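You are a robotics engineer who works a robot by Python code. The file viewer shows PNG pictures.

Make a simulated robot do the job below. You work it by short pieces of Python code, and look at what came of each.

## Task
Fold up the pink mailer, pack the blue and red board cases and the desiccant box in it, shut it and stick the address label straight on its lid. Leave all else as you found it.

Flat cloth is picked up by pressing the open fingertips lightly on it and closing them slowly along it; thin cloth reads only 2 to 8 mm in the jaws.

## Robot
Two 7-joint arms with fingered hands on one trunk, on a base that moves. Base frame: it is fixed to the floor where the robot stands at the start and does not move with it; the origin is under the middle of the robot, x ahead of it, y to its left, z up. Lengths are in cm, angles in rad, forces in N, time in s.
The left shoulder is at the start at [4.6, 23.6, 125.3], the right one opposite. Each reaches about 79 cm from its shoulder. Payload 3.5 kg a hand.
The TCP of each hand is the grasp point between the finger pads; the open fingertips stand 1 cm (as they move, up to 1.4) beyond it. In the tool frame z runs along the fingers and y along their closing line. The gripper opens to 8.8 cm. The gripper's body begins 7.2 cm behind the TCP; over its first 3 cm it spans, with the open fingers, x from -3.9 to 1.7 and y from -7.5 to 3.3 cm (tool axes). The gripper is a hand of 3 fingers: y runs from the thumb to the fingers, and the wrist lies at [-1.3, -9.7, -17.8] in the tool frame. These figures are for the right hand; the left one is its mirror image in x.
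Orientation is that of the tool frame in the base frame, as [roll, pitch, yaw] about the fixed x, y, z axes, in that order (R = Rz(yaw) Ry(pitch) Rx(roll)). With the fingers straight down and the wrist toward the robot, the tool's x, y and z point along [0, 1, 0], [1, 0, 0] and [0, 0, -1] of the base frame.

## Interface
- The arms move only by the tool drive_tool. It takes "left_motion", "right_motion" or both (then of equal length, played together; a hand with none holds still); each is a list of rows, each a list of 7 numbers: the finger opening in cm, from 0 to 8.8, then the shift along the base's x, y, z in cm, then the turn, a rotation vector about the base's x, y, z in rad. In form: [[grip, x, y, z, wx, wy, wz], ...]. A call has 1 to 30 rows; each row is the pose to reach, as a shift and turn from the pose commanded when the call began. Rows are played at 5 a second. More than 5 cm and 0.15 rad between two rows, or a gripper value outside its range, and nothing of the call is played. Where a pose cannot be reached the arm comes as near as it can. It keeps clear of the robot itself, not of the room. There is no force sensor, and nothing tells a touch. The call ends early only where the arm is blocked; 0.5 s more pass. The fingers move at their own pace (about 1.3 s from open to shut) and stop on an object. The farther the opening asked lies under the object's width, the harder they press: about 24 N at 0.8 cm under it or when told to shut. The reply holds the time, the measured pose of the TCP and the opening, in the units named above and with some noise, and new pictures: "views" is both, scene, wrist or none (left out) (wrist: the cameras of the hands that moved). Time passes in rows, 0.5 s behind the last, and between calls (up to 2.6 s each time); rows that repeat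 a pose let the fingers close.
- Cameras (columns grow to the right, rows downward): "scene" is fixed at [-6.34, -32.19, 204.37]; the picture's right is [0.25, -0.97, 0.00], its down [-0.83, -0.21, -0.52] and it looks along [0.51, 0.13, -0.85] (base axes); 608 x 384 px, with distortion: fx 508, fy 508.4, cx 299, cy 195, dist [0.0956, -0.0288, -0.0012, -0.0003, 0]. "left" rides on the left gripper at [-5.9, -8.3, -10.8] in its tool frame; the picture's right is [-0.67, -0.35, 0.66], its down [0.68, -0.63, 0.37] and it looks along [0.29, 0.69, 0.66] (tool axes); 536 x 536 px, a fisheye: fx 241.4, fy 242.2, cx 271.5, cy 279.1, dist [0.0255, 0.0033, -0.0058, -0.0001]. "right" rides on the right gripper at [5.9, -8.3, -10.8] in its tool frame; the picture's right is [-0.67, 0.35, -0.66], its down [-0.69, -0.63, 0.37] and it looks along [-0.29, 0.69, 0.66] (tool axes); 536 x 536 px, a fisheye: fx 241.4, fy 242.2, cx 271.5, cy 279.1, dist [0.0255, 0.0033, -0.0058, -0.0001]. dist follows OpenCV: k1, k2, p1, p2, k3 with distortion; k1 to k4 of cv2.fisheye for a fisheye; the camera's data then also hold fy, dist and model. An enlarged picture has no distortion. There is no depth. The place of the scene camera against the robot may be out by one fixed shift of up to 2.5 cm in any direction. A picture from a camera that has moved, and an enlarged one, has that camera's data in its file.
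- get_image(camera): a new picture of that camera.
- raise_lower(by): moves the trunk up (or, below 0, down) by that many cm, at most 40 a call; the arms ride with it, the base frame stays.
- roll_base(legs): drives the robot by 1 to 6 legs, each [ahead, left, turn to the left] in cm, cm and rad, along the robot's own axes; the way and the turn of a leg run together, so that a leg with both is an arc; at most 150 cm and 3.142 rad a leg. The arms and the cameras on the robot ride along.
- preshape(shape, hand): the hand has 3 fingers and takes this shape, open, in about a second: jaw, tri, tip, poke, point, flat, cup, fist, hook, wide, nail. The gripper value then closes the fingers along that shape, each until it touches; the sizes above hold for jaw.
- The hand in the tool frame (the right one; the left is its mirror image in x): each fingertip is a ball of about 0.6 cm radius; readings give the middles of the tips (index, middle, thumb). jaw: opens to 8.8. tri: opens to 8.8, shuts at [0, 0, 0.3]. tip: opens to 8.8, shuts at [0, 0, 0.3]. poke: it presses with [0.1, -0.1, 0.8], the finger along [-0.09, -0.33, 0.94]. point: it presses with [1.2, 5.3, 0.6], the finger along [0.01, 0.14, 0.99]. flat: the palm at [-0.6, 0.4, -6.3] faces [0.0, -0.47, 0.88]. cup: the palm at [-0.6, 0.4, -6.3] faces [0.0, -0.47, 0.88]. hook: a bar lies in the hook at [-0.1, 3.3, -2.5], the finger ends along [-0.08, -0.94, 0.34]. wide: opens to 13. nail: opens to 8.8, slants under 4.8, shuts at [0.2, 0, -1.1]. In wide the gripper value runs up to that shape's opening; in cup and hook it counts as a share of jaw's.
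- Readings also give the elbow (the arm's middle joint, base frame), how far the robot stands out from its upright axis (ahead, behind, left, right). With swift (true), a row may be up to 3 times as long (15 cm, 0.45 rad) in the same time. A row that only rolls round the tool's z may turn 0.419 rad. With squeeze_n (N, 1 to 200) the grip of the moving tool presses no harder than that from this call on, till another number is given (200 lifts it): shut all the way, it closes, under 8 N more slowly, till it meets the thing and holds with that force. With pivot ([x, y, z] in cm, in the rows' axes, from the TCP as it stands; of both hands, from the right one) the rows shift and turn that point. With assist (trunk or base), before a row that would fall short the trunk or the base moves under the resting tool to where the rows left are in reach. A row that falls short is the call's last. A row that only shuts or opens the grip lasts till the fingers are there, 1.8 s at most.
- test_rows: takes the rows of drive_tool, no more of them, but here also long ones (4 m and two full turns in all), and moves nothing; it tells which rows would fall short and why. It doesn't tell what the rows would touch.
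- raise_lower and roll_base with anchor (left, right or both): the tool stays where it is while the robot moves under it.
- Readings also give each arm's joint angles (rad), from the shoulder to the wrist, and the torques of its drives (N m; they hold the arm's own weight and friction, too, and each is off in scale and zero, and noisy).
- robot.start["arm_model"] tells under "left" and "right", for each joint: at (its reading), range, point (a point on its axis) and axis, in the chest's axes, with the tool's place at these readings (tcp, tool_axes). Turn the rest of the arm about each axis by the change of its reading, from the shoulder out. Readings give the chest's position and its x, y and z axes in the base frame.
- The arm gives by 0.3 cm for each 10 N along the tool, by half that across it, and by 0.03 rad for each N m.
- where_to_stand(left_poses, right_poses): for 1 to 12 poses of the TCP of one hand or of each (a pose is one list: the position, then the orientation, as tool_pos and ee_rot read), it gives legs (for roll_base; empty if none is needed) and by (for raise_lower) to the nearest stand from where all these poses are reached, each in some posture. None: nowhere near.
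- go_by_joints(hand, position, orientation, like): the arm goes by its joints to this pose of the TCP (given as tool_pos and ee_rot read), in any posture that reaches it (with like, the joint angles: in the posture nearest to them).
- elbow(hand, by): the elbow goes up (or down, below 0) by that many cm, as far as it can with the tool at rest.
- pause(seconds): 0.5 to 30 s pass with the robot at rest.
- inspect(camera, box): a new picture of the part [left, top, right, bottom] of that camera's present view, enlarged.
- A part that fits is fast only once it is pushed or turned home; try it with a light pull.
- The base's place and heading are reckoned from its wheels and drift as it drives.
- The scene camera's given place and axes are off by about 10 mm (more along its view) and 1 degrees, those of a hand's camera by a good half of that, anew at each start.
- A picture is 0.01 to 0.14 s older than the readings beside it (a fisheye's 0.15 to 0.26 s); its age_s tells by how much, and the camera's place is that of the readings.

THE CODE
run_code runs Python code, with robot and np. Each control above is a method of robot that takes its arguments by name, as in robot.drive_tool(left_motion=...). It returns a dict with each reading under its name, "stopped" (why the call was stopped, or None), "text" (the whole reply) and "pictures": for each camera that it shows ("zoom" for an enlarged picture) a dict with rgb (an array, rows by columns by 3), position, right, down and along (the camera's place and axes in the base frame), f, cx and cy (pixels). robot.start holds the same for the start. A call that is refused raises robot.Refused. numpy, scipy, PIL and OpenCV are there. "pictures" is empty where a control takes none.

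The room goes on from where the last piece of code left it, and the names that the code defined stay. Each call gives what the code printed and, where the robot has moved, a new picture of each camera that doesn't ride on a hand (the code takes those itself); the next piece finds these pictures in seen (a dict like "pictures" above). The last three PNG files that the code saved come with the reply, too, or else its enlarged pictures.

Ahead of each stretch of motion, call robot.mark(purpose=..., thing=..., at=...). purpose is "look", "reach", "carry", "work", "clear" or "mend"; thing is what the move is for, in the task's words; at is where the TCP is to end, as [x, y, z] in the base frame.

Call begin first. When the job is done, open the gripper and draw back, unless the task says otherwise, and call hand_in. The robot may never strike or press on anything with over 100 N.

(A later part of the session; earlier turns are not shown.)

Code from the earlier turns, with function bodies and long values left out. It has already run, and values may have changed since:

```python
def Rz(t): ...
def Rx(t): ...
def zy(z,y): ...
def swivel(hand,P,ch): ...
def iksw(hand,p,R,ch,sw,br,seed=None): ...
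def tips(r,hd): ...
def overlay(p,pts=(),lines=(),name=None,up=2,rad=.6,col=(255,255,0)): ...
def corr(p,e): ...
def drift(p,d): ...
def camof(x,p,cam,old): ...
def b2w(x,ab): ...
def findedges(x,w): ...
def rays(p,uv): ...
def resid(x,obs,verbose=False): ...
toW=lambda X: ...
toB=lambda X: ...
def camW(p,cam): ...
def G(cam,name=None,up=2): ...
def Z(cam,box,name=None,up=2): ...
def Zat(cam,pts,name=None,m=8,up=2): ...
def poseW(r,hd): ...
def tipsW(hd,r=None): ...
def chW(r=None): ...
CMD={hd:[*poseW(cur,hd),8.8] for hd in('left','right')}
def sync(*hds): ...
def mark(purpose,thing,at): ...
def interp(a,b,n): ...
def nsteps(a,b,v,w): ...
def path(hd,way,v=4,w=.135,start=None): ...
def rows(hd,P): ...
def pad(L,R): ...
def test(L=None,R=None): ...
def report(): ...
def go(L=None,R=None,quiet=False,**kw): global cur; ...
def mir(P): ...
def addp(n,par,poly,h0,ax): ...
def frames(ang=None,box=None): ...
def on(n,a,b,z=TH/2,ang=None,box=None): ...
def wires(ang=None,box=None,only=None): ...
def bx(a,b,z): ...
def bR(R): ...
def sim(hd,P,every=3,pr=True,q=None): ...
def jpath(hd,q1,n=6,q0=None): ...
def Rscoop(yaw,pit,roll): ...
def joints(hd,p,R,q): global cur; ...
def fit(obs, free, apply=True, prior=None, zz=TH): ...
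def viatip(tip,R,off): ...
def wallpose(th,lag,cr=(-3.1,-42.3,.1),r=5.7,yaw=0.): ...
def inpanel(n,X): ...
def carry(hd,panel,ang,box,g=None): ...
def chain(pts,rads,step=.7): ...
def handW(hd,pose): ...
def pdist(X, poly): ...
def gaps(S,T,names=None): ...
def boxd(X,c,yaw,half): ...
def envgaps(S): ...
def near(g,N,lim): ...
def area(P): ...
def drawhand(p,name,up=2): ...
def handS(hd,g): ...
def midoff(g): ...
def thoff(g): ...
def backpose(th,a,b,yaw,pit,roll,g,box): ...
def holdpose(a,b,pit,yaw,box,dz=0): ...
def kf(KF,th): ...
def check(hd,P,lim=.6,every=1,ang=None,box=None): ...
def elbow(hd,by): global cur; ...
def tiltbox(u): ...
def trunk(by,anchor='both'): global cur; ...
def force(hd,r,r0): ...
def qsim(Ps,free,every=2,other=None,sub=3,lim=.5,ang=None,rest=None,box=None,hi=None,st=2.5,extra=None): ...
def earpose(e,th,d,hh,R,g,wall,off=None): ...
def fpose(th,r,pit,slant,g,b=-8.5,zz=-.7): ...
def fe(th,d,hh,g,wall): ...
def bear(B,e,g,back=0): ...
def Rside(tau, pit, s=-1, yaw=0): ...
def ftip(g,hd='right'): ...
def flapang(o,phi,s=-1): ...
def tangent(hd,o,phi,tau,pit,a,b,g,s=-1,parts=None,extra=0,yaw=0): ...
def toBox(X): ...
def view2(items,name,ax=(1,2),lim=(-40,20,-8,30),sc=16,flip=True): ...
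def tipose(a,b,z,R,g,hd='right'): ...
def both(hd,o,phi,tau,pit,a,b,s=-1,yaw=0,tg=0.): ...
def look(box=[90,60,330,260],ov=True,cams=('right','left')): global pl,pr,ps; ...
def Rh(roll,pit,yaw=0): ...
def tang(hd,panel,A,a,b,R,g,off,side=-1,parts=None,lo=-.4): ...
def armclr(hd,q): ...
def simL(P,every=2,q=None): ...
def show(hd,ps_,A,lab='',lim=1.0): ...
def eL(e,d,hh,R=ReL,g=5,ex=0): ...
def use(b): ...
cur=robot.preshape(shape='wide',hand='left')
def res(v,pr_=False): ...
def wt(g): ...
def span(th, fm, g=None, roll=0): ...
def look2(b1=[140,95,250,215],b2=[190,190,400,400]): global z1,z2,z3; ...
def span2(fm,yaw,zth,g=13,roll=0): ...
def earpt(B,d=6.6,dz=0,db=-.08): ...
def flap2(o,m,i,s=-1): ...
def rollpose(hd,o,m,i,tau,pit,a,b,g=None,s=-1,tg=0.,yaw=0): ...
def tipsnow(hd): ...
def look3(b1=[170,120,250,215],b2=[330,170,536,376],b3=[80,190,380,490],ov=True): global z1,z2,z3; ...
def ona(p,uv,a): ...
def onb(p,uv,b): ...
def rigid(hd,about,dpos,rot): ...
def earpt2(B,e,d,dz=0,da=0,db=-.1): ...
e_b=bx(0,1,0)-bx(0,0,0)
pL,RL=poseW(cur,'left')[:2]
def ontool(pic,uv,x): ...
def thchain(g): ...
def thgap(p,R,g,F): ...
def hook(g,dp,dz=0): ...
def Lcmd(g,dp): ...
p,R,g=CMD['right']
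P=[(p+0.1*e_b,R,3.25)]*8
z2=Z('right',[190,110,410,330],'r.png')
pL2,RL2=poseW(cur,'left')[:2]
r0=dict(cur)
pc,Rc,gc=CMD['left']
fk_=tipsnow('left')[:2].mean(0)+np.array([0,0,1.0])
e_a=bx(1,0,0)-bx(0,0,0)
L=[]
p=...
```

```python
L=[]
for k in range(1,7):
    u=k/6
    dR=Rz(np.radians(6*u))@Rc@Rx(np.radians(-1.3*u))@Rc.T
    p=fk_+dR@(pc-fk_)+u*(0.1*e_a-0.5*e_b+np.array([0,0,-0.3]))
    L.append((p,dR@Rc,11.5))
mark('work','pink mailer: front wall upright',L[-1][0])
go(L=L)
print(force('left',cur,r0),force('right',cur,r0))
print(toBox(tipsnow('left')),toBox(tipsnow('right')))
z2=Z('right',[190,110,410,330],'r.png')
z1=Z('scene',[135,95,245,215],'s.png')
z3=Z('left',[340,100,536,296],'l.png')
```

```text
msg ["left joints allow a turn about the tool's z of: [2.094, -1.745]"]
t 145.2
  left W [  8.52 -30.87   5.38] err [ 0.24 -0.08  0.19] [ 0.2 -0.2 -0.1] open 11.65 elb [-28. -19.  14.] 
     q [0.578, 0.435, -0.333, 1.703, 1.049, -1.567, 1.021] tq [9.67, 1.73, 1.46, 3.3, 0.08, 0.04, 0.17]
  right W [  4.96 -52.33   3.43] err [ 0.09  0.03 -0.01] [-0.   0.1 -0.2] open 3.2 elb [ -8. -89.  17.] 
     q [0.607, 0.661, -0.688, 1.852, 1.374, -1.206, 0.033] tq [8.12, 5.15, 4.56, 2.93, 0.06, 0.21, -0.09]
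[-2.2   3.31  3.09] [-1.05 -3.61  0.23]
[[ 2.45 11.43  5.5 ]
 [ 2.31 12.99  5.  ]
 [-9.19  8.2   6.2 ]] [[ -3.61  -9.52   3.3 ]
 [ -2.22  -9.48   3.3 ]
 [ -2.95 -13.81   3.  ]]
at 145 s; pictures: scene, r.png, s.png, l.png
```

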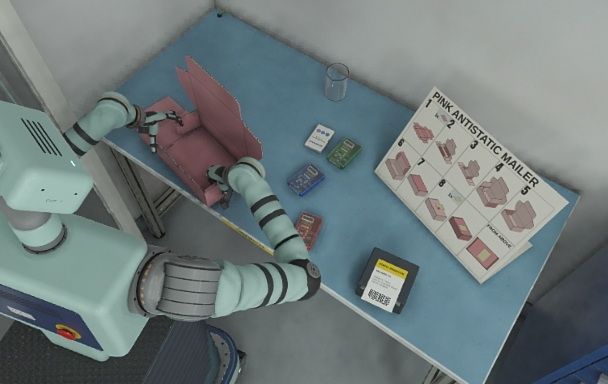

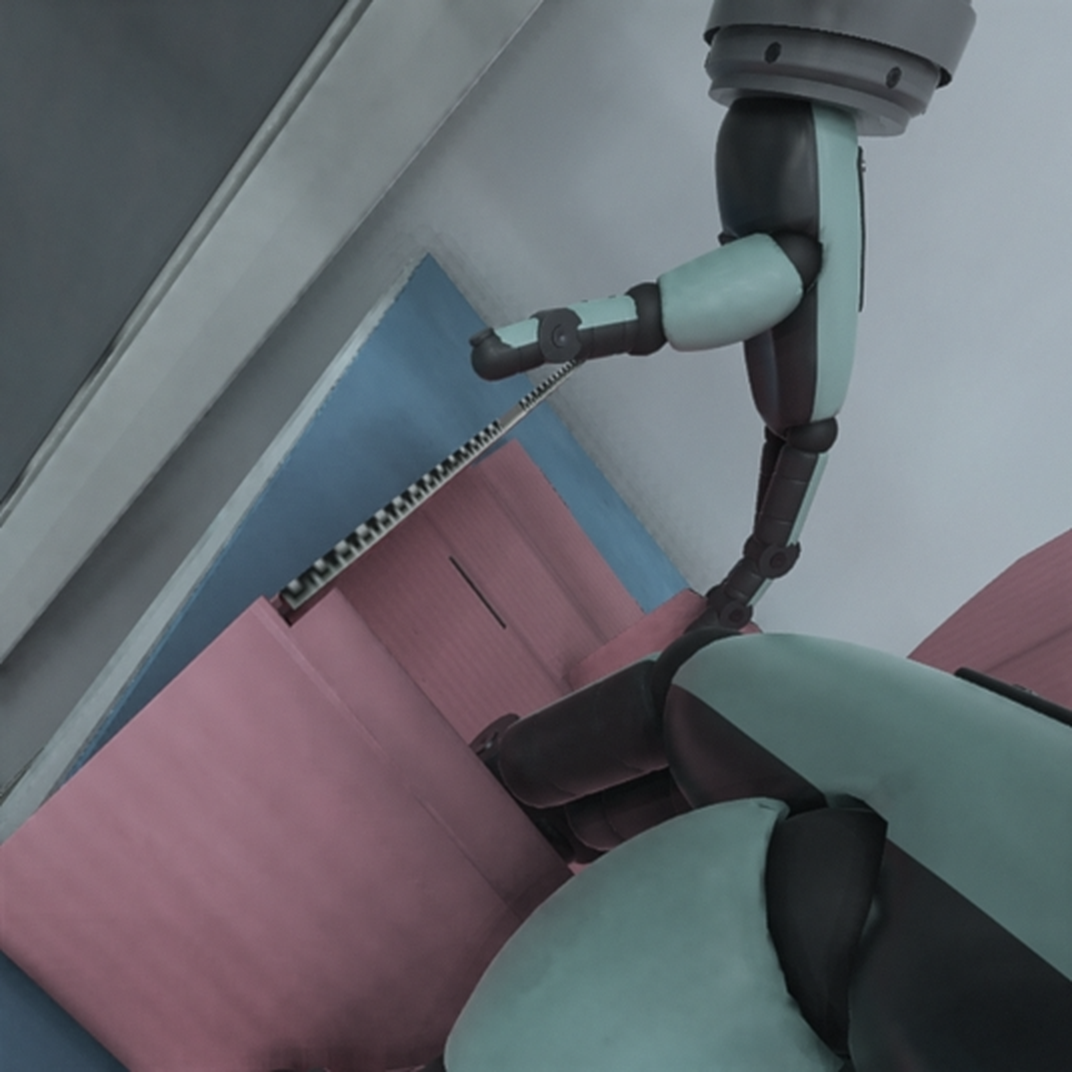

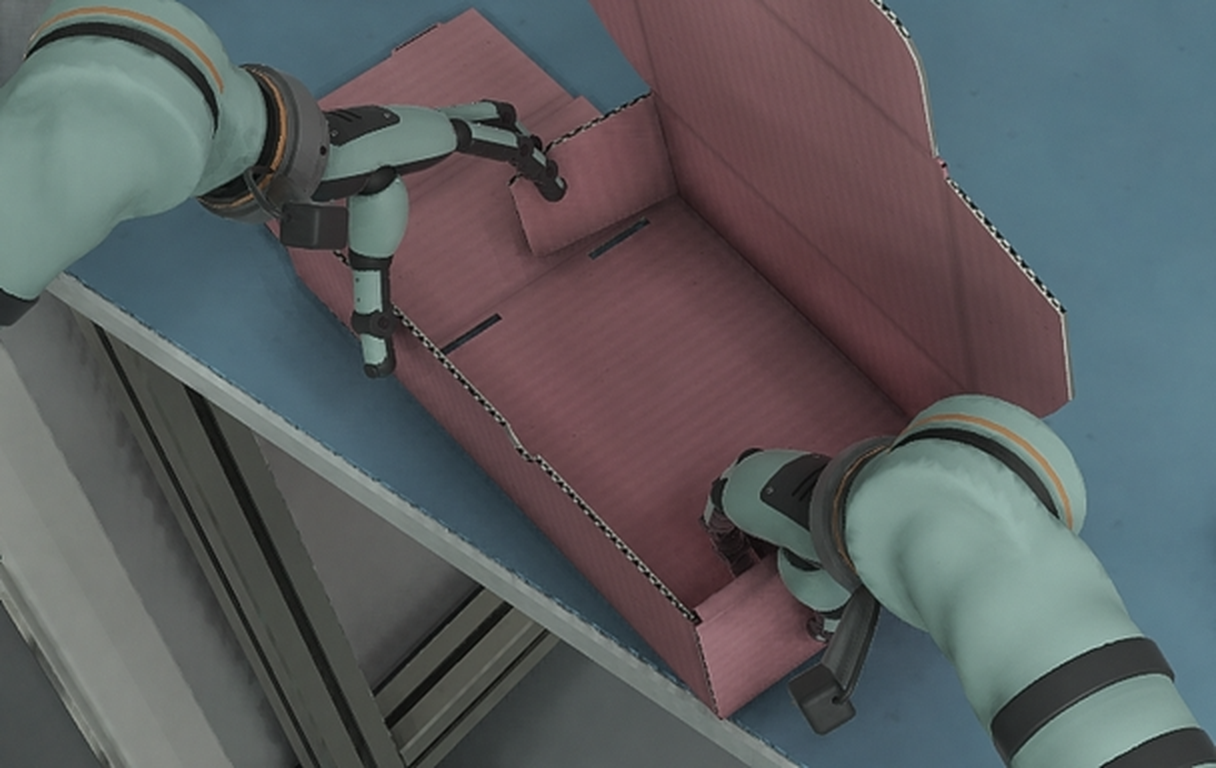

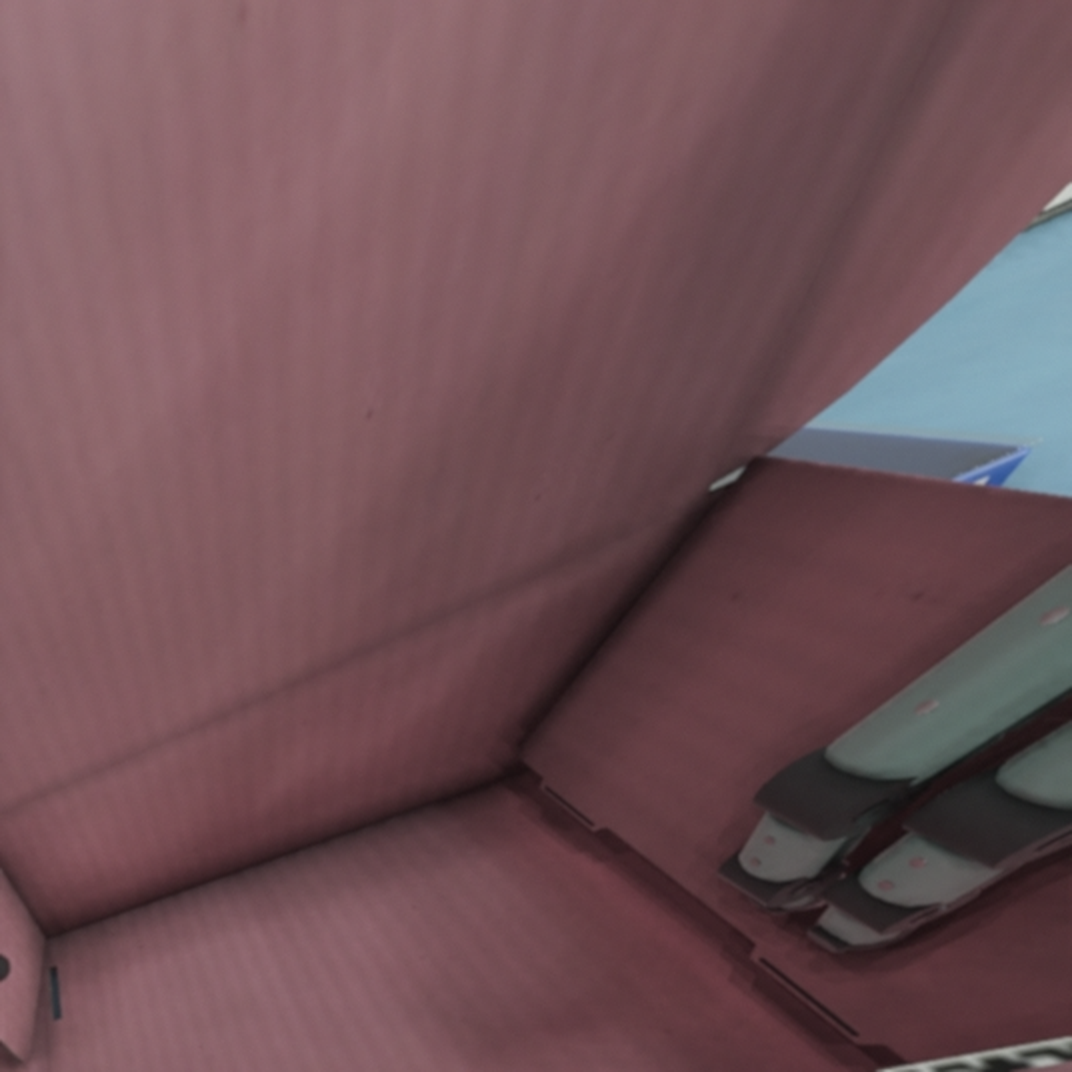

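```python
r0=dict(cur)
p,R,g=CMD['right']
p1=p-0.55*e_b+np.array([0,0,-0.15])
mark('work','pink mailer: right inner wall',p1)
P=[(p+(p1-p)*u,R,gg) for u,gg in [(0.2,2.7),(0.4,2.2),(0.6,1.7),(0.8,1.2),(1,0.6),(1,0)]]
go(R=P)
print(force('right',cur,r0))
print(toBox(tipsnow('right')))
z3=Z('left',[380,130,536,286],'l.png')
z2=Z('right',[150,170,450,470],'r.png')
z1=Z('scene',[180,170,240,215],'s.png')
```

```text
msg ["right joints allow a turn about the tool's z of: [1.745, -4.189]"]
t 147.4
  left W [  8.49 -30.92   5.3 ] err [ 0.2  -0.13  0.11] [ 0.3  0.  -0. ] open 11.57 elb [-28. -19.  14.] 
     q [0.576, 0.433, -0.333, 1.703, 1.047, -1.569, 1.025] tq [10.86, 2.54, 2.32, 4.05, -0.02, 0.29, 0.02]
  right W [  4.8  -52.97   3.31] err [ 0.03 -0.07  0.02] [-0.2  0.1 -0.2] open 1.51 elb [ -9. -89.  17.] 
     q [0.593, 0.675, -0.684, 1.862, 1.377, -1.199, 0.023] tq [8.47, 5.15, 4.93, 3.1, 0.18, 0.4, -0.1]
[-0.11  0.09 -0.98]
[[ -3.64 -11.18   3.2 ]
 [ -2.25 -11.14   3.3 ]
 [ -3.   -12.79   3.3 ]]
at 147 s; pictures: scene, l.png, r.png, s.png
```

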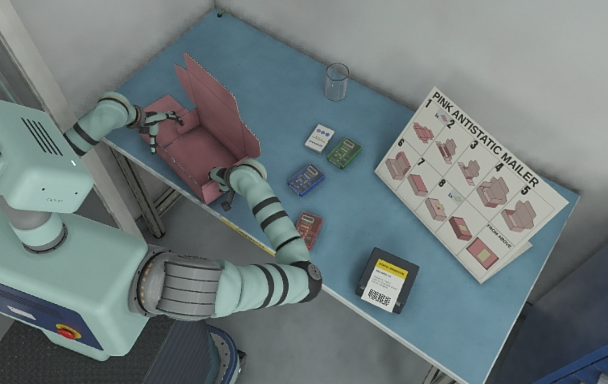

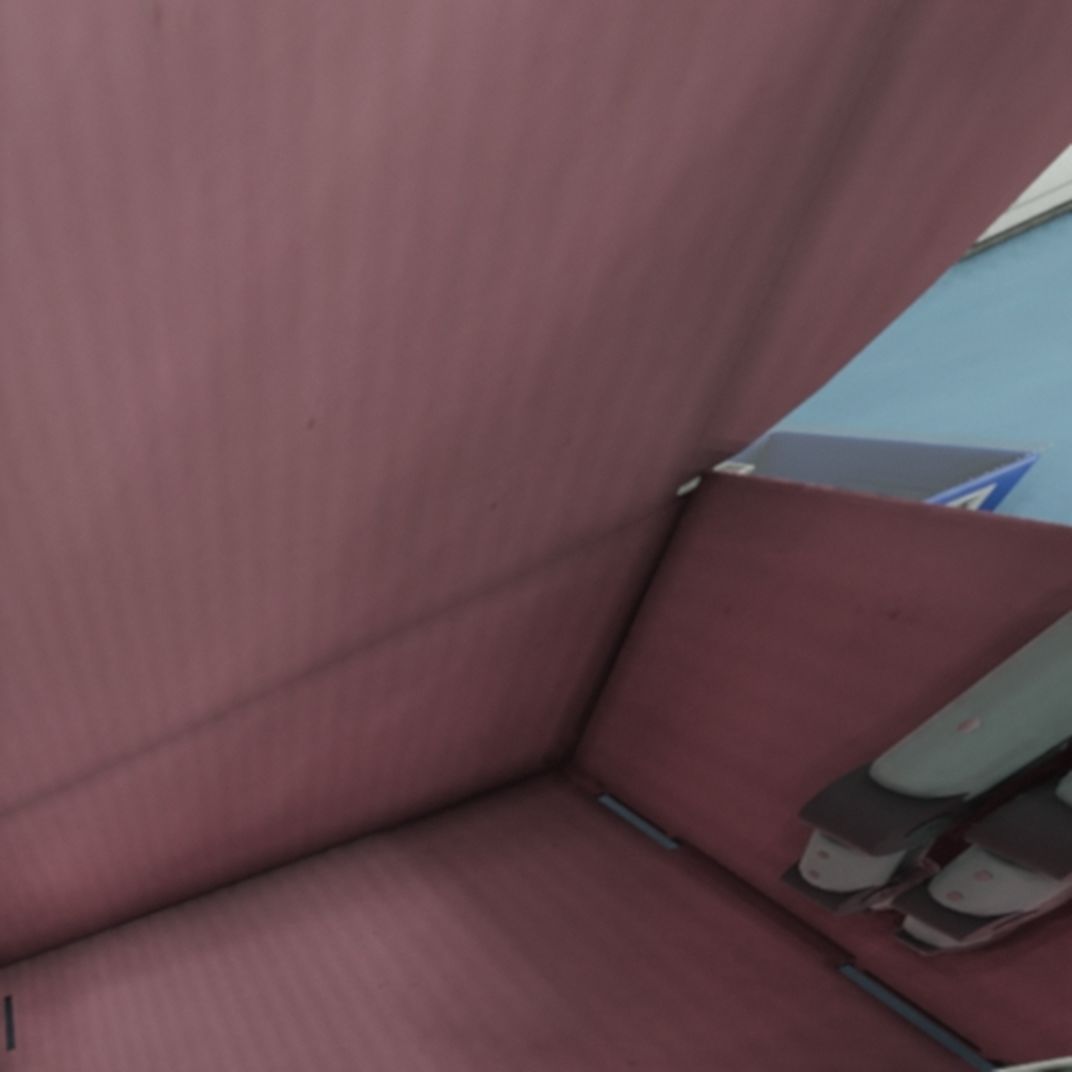

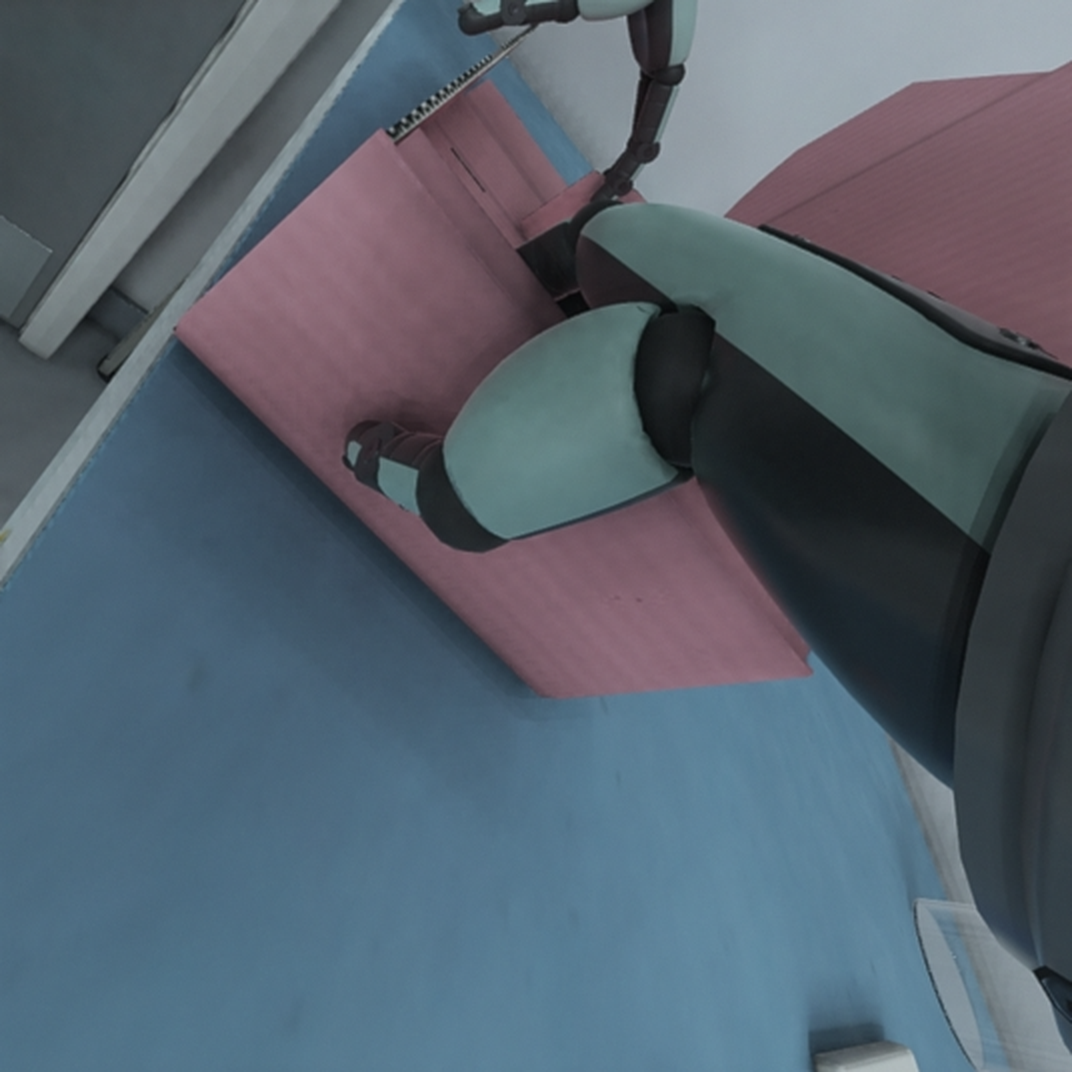

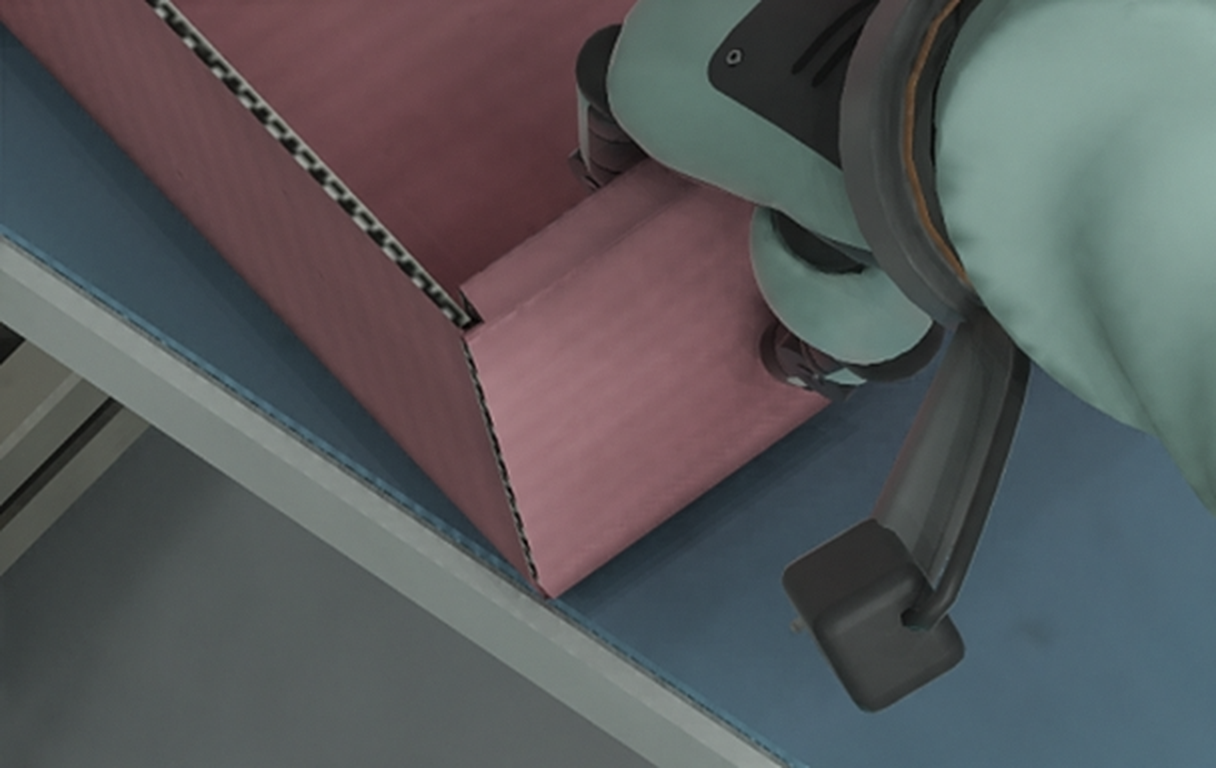

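```python
z5=Z('left',[455,195,535,275],'l.png')
z4=Z('right',[380,380,430,430],'r2.png')
z2=Z('right',[205,185,275,255],'r.png')
print(cur['text'])
```

```text
time_s: 147.4
left_tool_pos: [73.12, 25.91, 85.3]
left_ee_rot: [-3.06, 0.309, 1.366]
left_opening: 11.57
left_shape: wide
left_fingertips: [[-0.66, 6.17, -0.69], [1.02, 6.47, -0.61], [-0.04, -6.31, -0.74]]
left_joint angles: [0.576, 0.433, -0.333, 1.703, 1.047, -1.569, 1.025]
left_joint torques: [10.86, 2.54, 2.32, 4.05, -0.02, 0.29, 0.02]
left_elbow: [43.8, 50.41, 94.04]
right_tool_pos: [61.67, 6.71, 83.31]
right_ee_rot: [3.04, -0.002, 2.625]
right_opening: 1.51
right_shape: jaw
right_fingertips: [[0.49, 1.25, 0.12], [-0.94, 1.33, 0.06], [0.0, -0.32, -0.15]]
right_joint angles: [0.593, 0.675, -0.684, 1.862, 1.377, -1.199, 0.023]
right_joint torques: [8.47, 5.15, 4.93, 3.1, 0.18, 0.4, -0.1]
right_elbow: [35.56, -22.3, 97.03]
right joints allow a turn about the tool's z of: [1.745, -4.189]
trunk travel left (down, up): [-25.5, 20.0]
robot x, y, heading: [18.81, 19.25, -0.108]
stands out: [61.2, 26.5, 41.1, 47.0]
chest position: [19.3, 18.82, 117.84]
chest axes: [[0.9879, -0.109, -0.1099], [0.1097, 0.994, 0.0001], [0.1092, -0.0121, 0.9939]]
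at 147 s; pictures: l.png, r2.png, r.png
```

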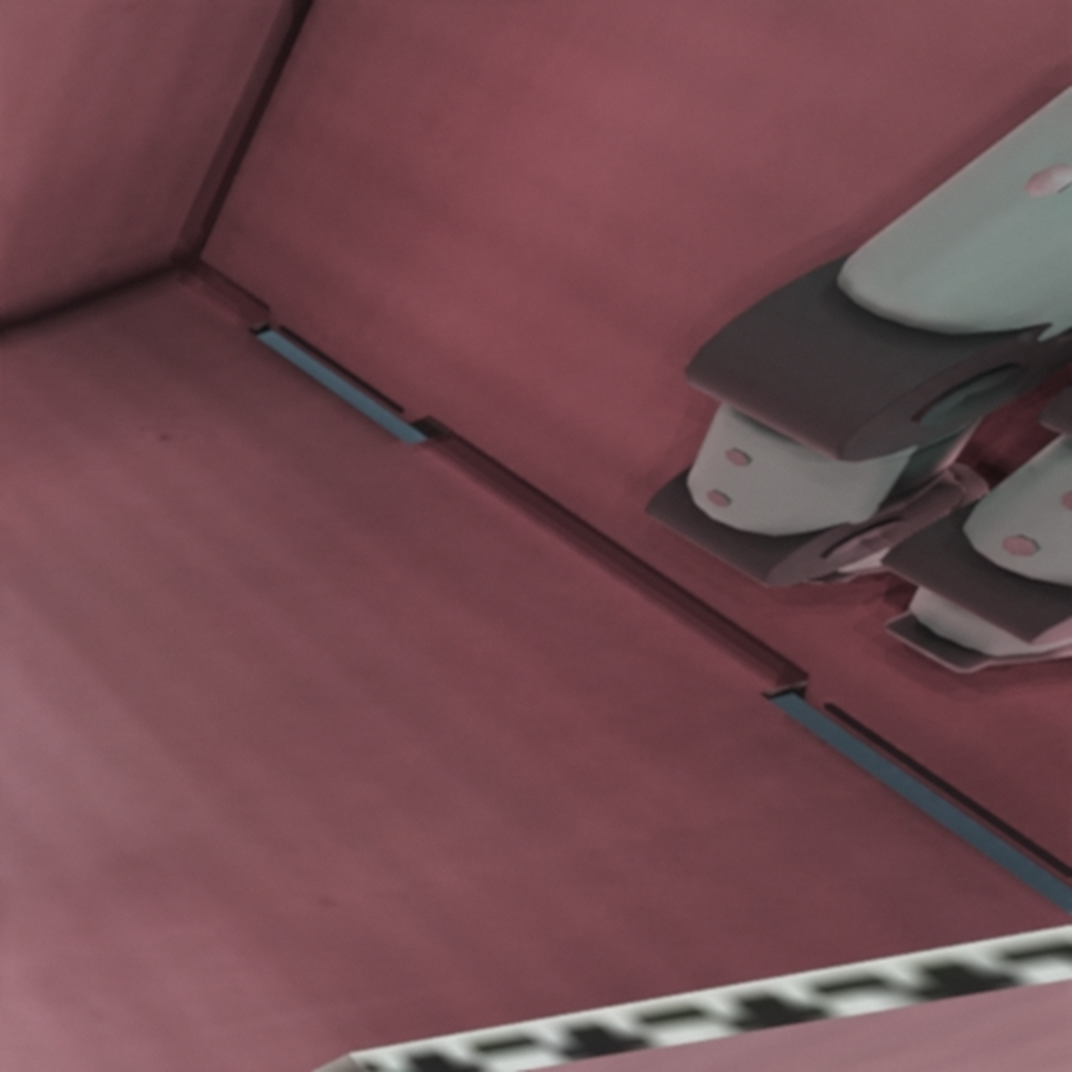

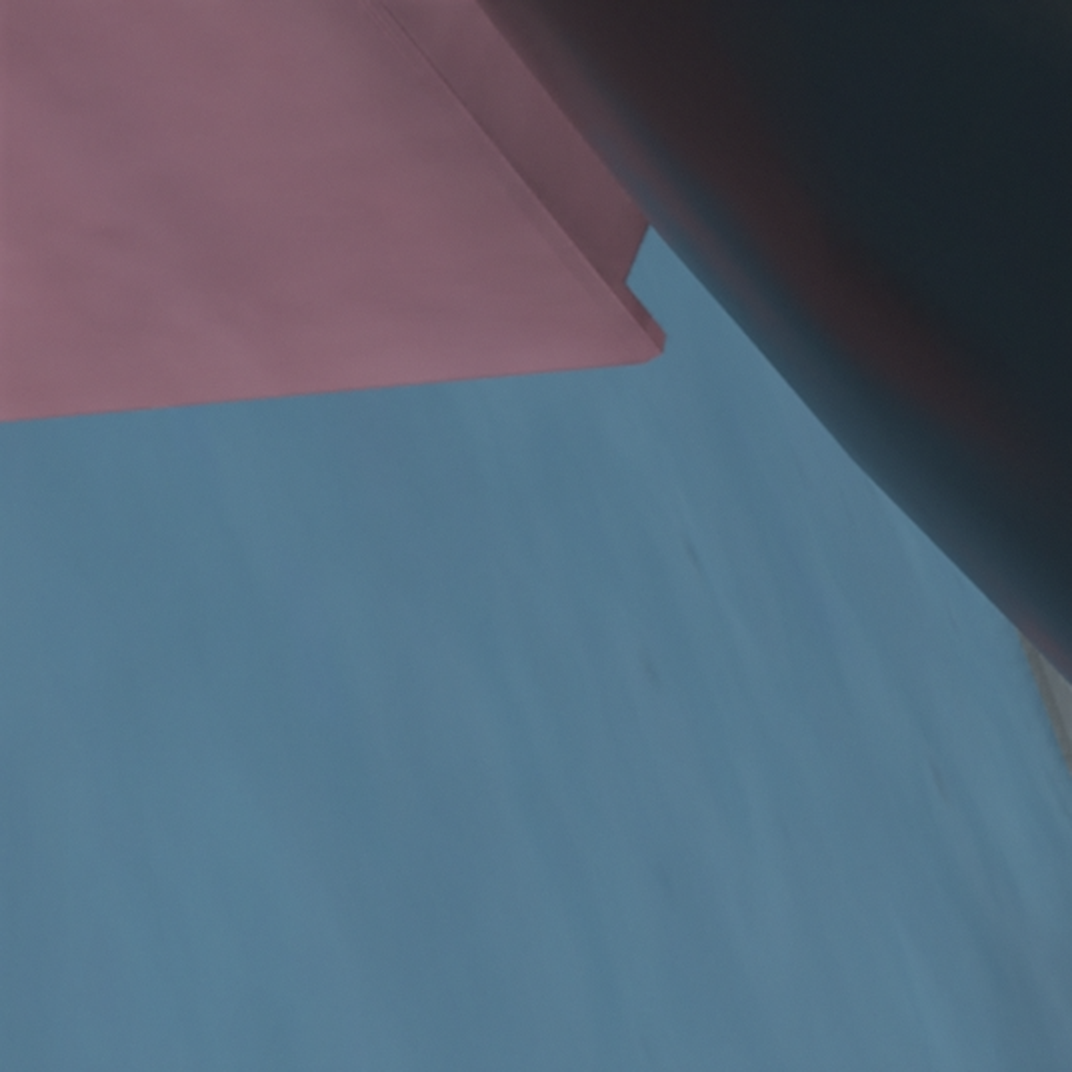

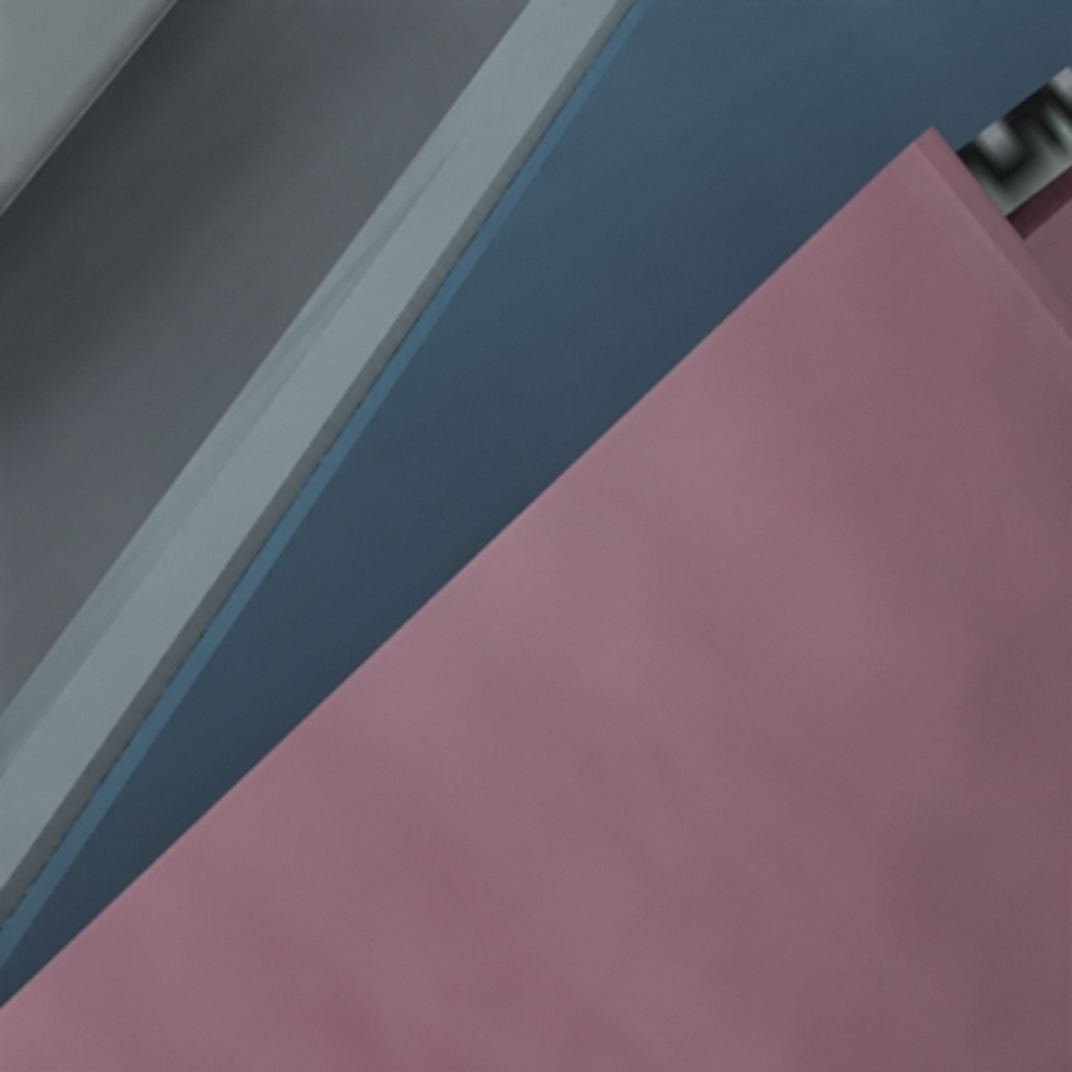

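```python
r0=dict(cur)
p,R,g=CMD['right']
p1=p+np.array([0,0,-0.95])+0.1*e_b
mark('work','pink mailer: right tabs into their slots',p1)
P=[(p+(p1-p)*u,R,0) for u in (0.25,0.5,0.75,1)]
go(R=P)
print(force('right',cur,r0))
print(toBox(tipsnow('right')))
z5=Z('left',[455,195,535,275],'l.png')
z2=Z('right',[150,170,450,470],'r.png')
z1=Z('scene',[180,170,240,215],'s.png')
```

```text
msg ["right joints allow a turn about the tool's z of: [1.745, -4.189]"]
t 148.7
  left W [  8.41 -30.94   5.18] err [ 0.13 -0.15 -0.01] [ 0.3 -0.1 -0. ] open 11.59 elb [-27. -19.  14.] 
     q [0.578, 0.433, -0.335, 1.7, 1.045, -1.566, 1.021] tq [11.28, 3.56, 2.7, 4.08, -0.08, 0.24, 0.07]
  right W [  4.92 -52.77   2.78] err [0.13 0.02 0.44] [ 0.1  0.  -0.5] open 1.41 elb [ -9. -90.  17.] 
     q [0.586, 0.665, -0.688, 1.848, 1.365, -1.182, 0.009] tq [3.44, 5.36, -0.15, 1.2, 0.07, -0.86, -0.25]
[ 4.19  0.34 10.99]
[[ -3.86 -11.2    2.2 ]
 [ -2.2  -11.23   2.3 ]
 [ -3.13 -12.75   2.2 ]]
at 149 s; pictures: scene, l.png, r.png, s.png
```

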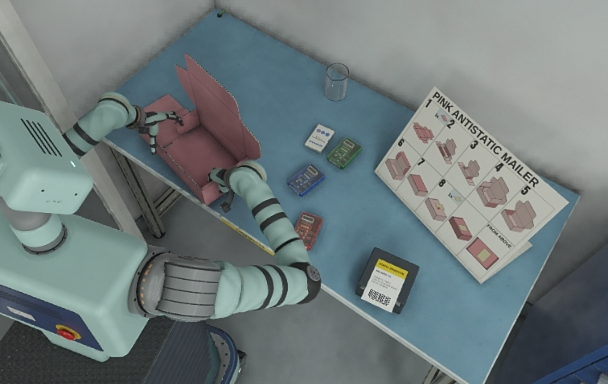

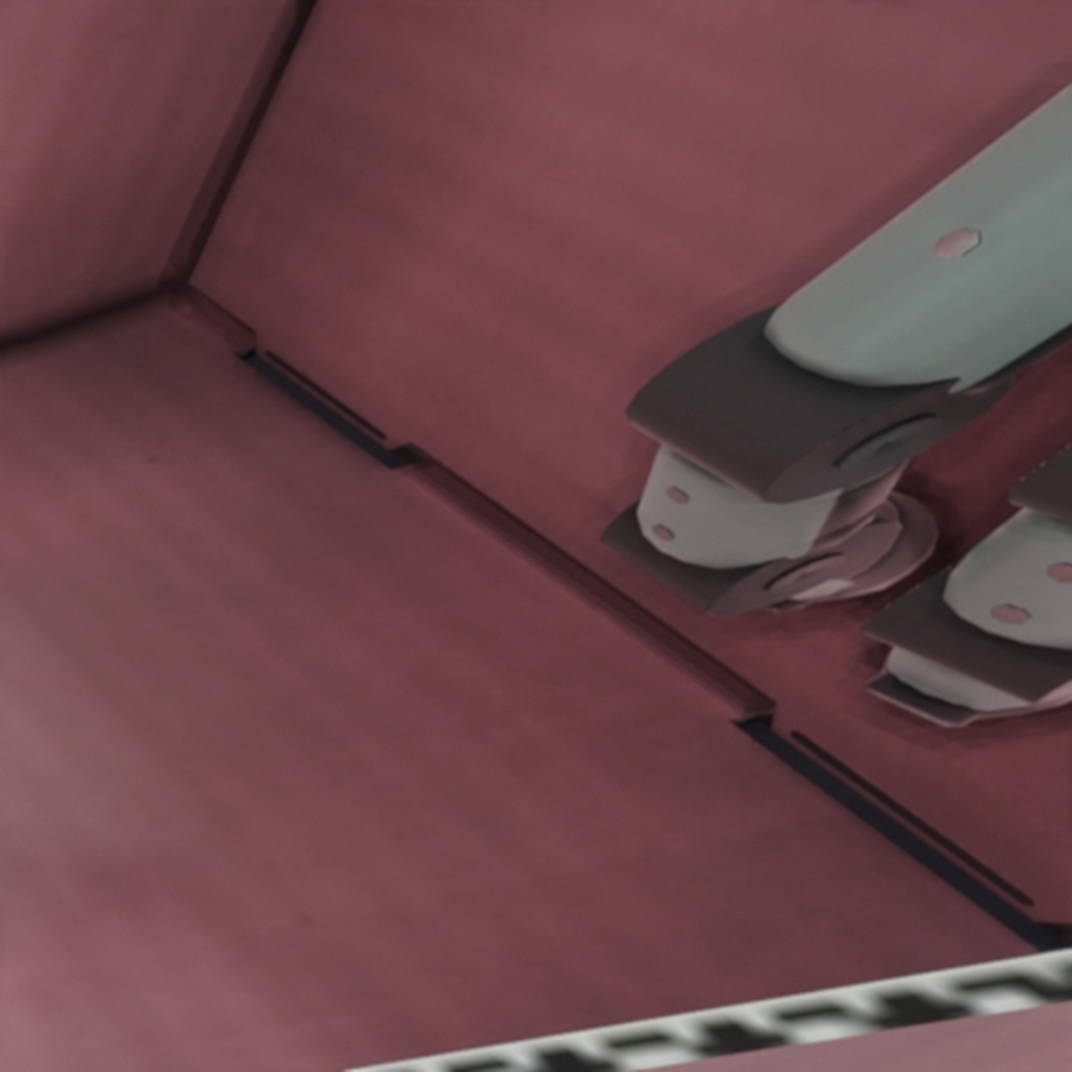

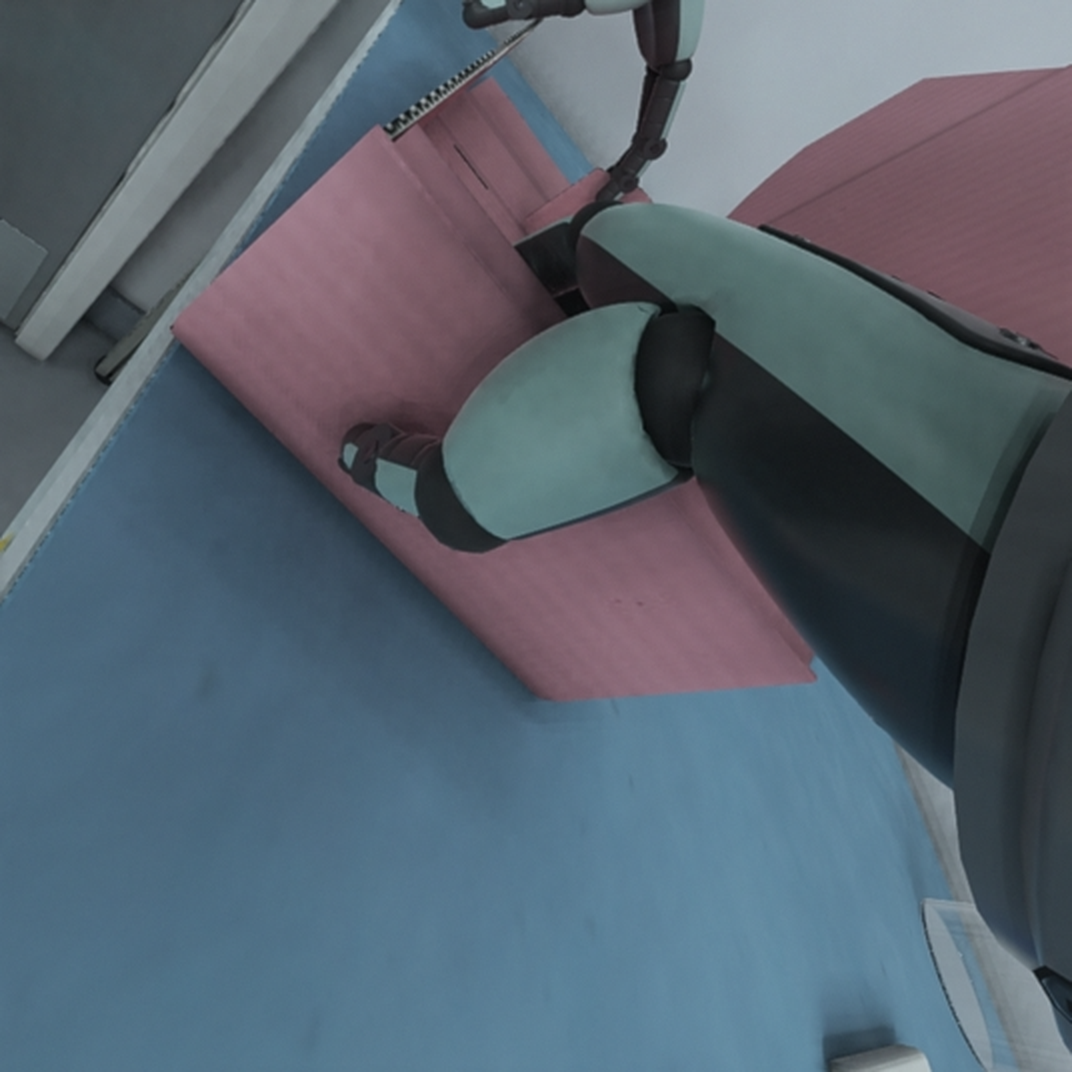

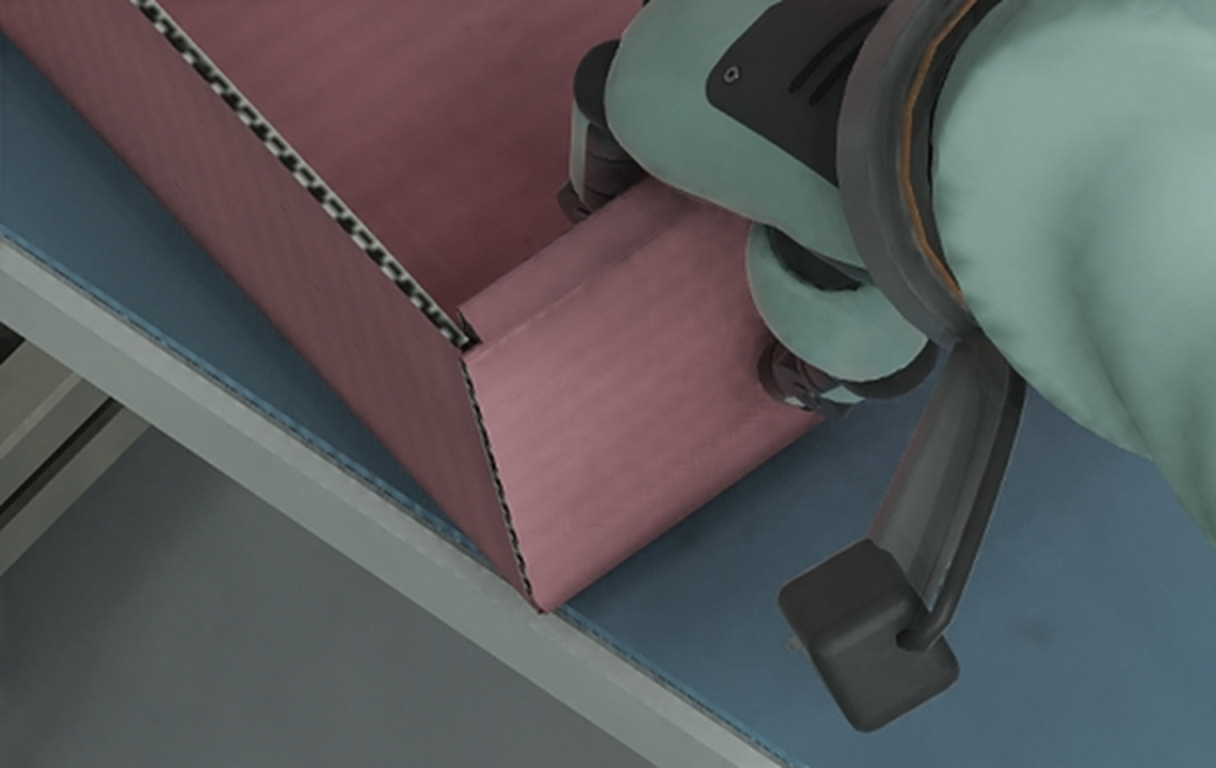

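```python
p,R,g=CMD['right']
p1=p+np.array([0,0,-0.9])
mark('work','pink mailer: right tabs into their slots',p1)
P=[(p+(p1-p)*u,R,0) for u in (0,0.25,0.5,0.75,1)]
go(R=P,squeeze_n=6)
print(force('right',cur,r0))
print(toBox(tipsnow('right')))
print([l for l in cur['text'].split('\n') if ':' not in l or 'click' in l or 'sound' in l])
z5=Z('left',[455,195,535,275],'l.png')
z2=Z('right',[150,170,450,470],'r.png')
z1=Z('scene',[180,170,240,215],'s.png')
```

```text
msg ["right joints allow a turn about the tool's z of: [1.745, -4.189]"]
t 150.3
  left W [  8.46 -30.84   5.28] err [ 0.18 -0.05  0.09] [ 0.3 -0.1 -0. ] open 11.59 elb [-28. -19.  14.] 
     q [0.578, 0.433, -0.335, 1.7, 1.045, -1.567, 1.021] tq [10.89, 3.13, 2.86, 3.89, -0.04, 0.18, 0.14]
  right W [  4.85 -52.74   1.88] err [0.06 0.05 0.44] [ 0.2  0.  -0.1] open 1.39 elb [ -9. -90.  17.] 
     q [0.578, 0.658, -0.691, 1.827, 1.358, -1.164, -0.021] tq [3.55, 7.13, 0.76, 0.45, -0.46, -1.14, -0.31]
[ 2.49  3.55 10.04]
[[ -3.64 -11.18   1.3 ]
 [ -2.25 -11.14   1.4 ]
 [ -3.03 -12.92   1.2 ]]
[]
at 150 s; pictures: scene, l.png, r.png, s.png
```

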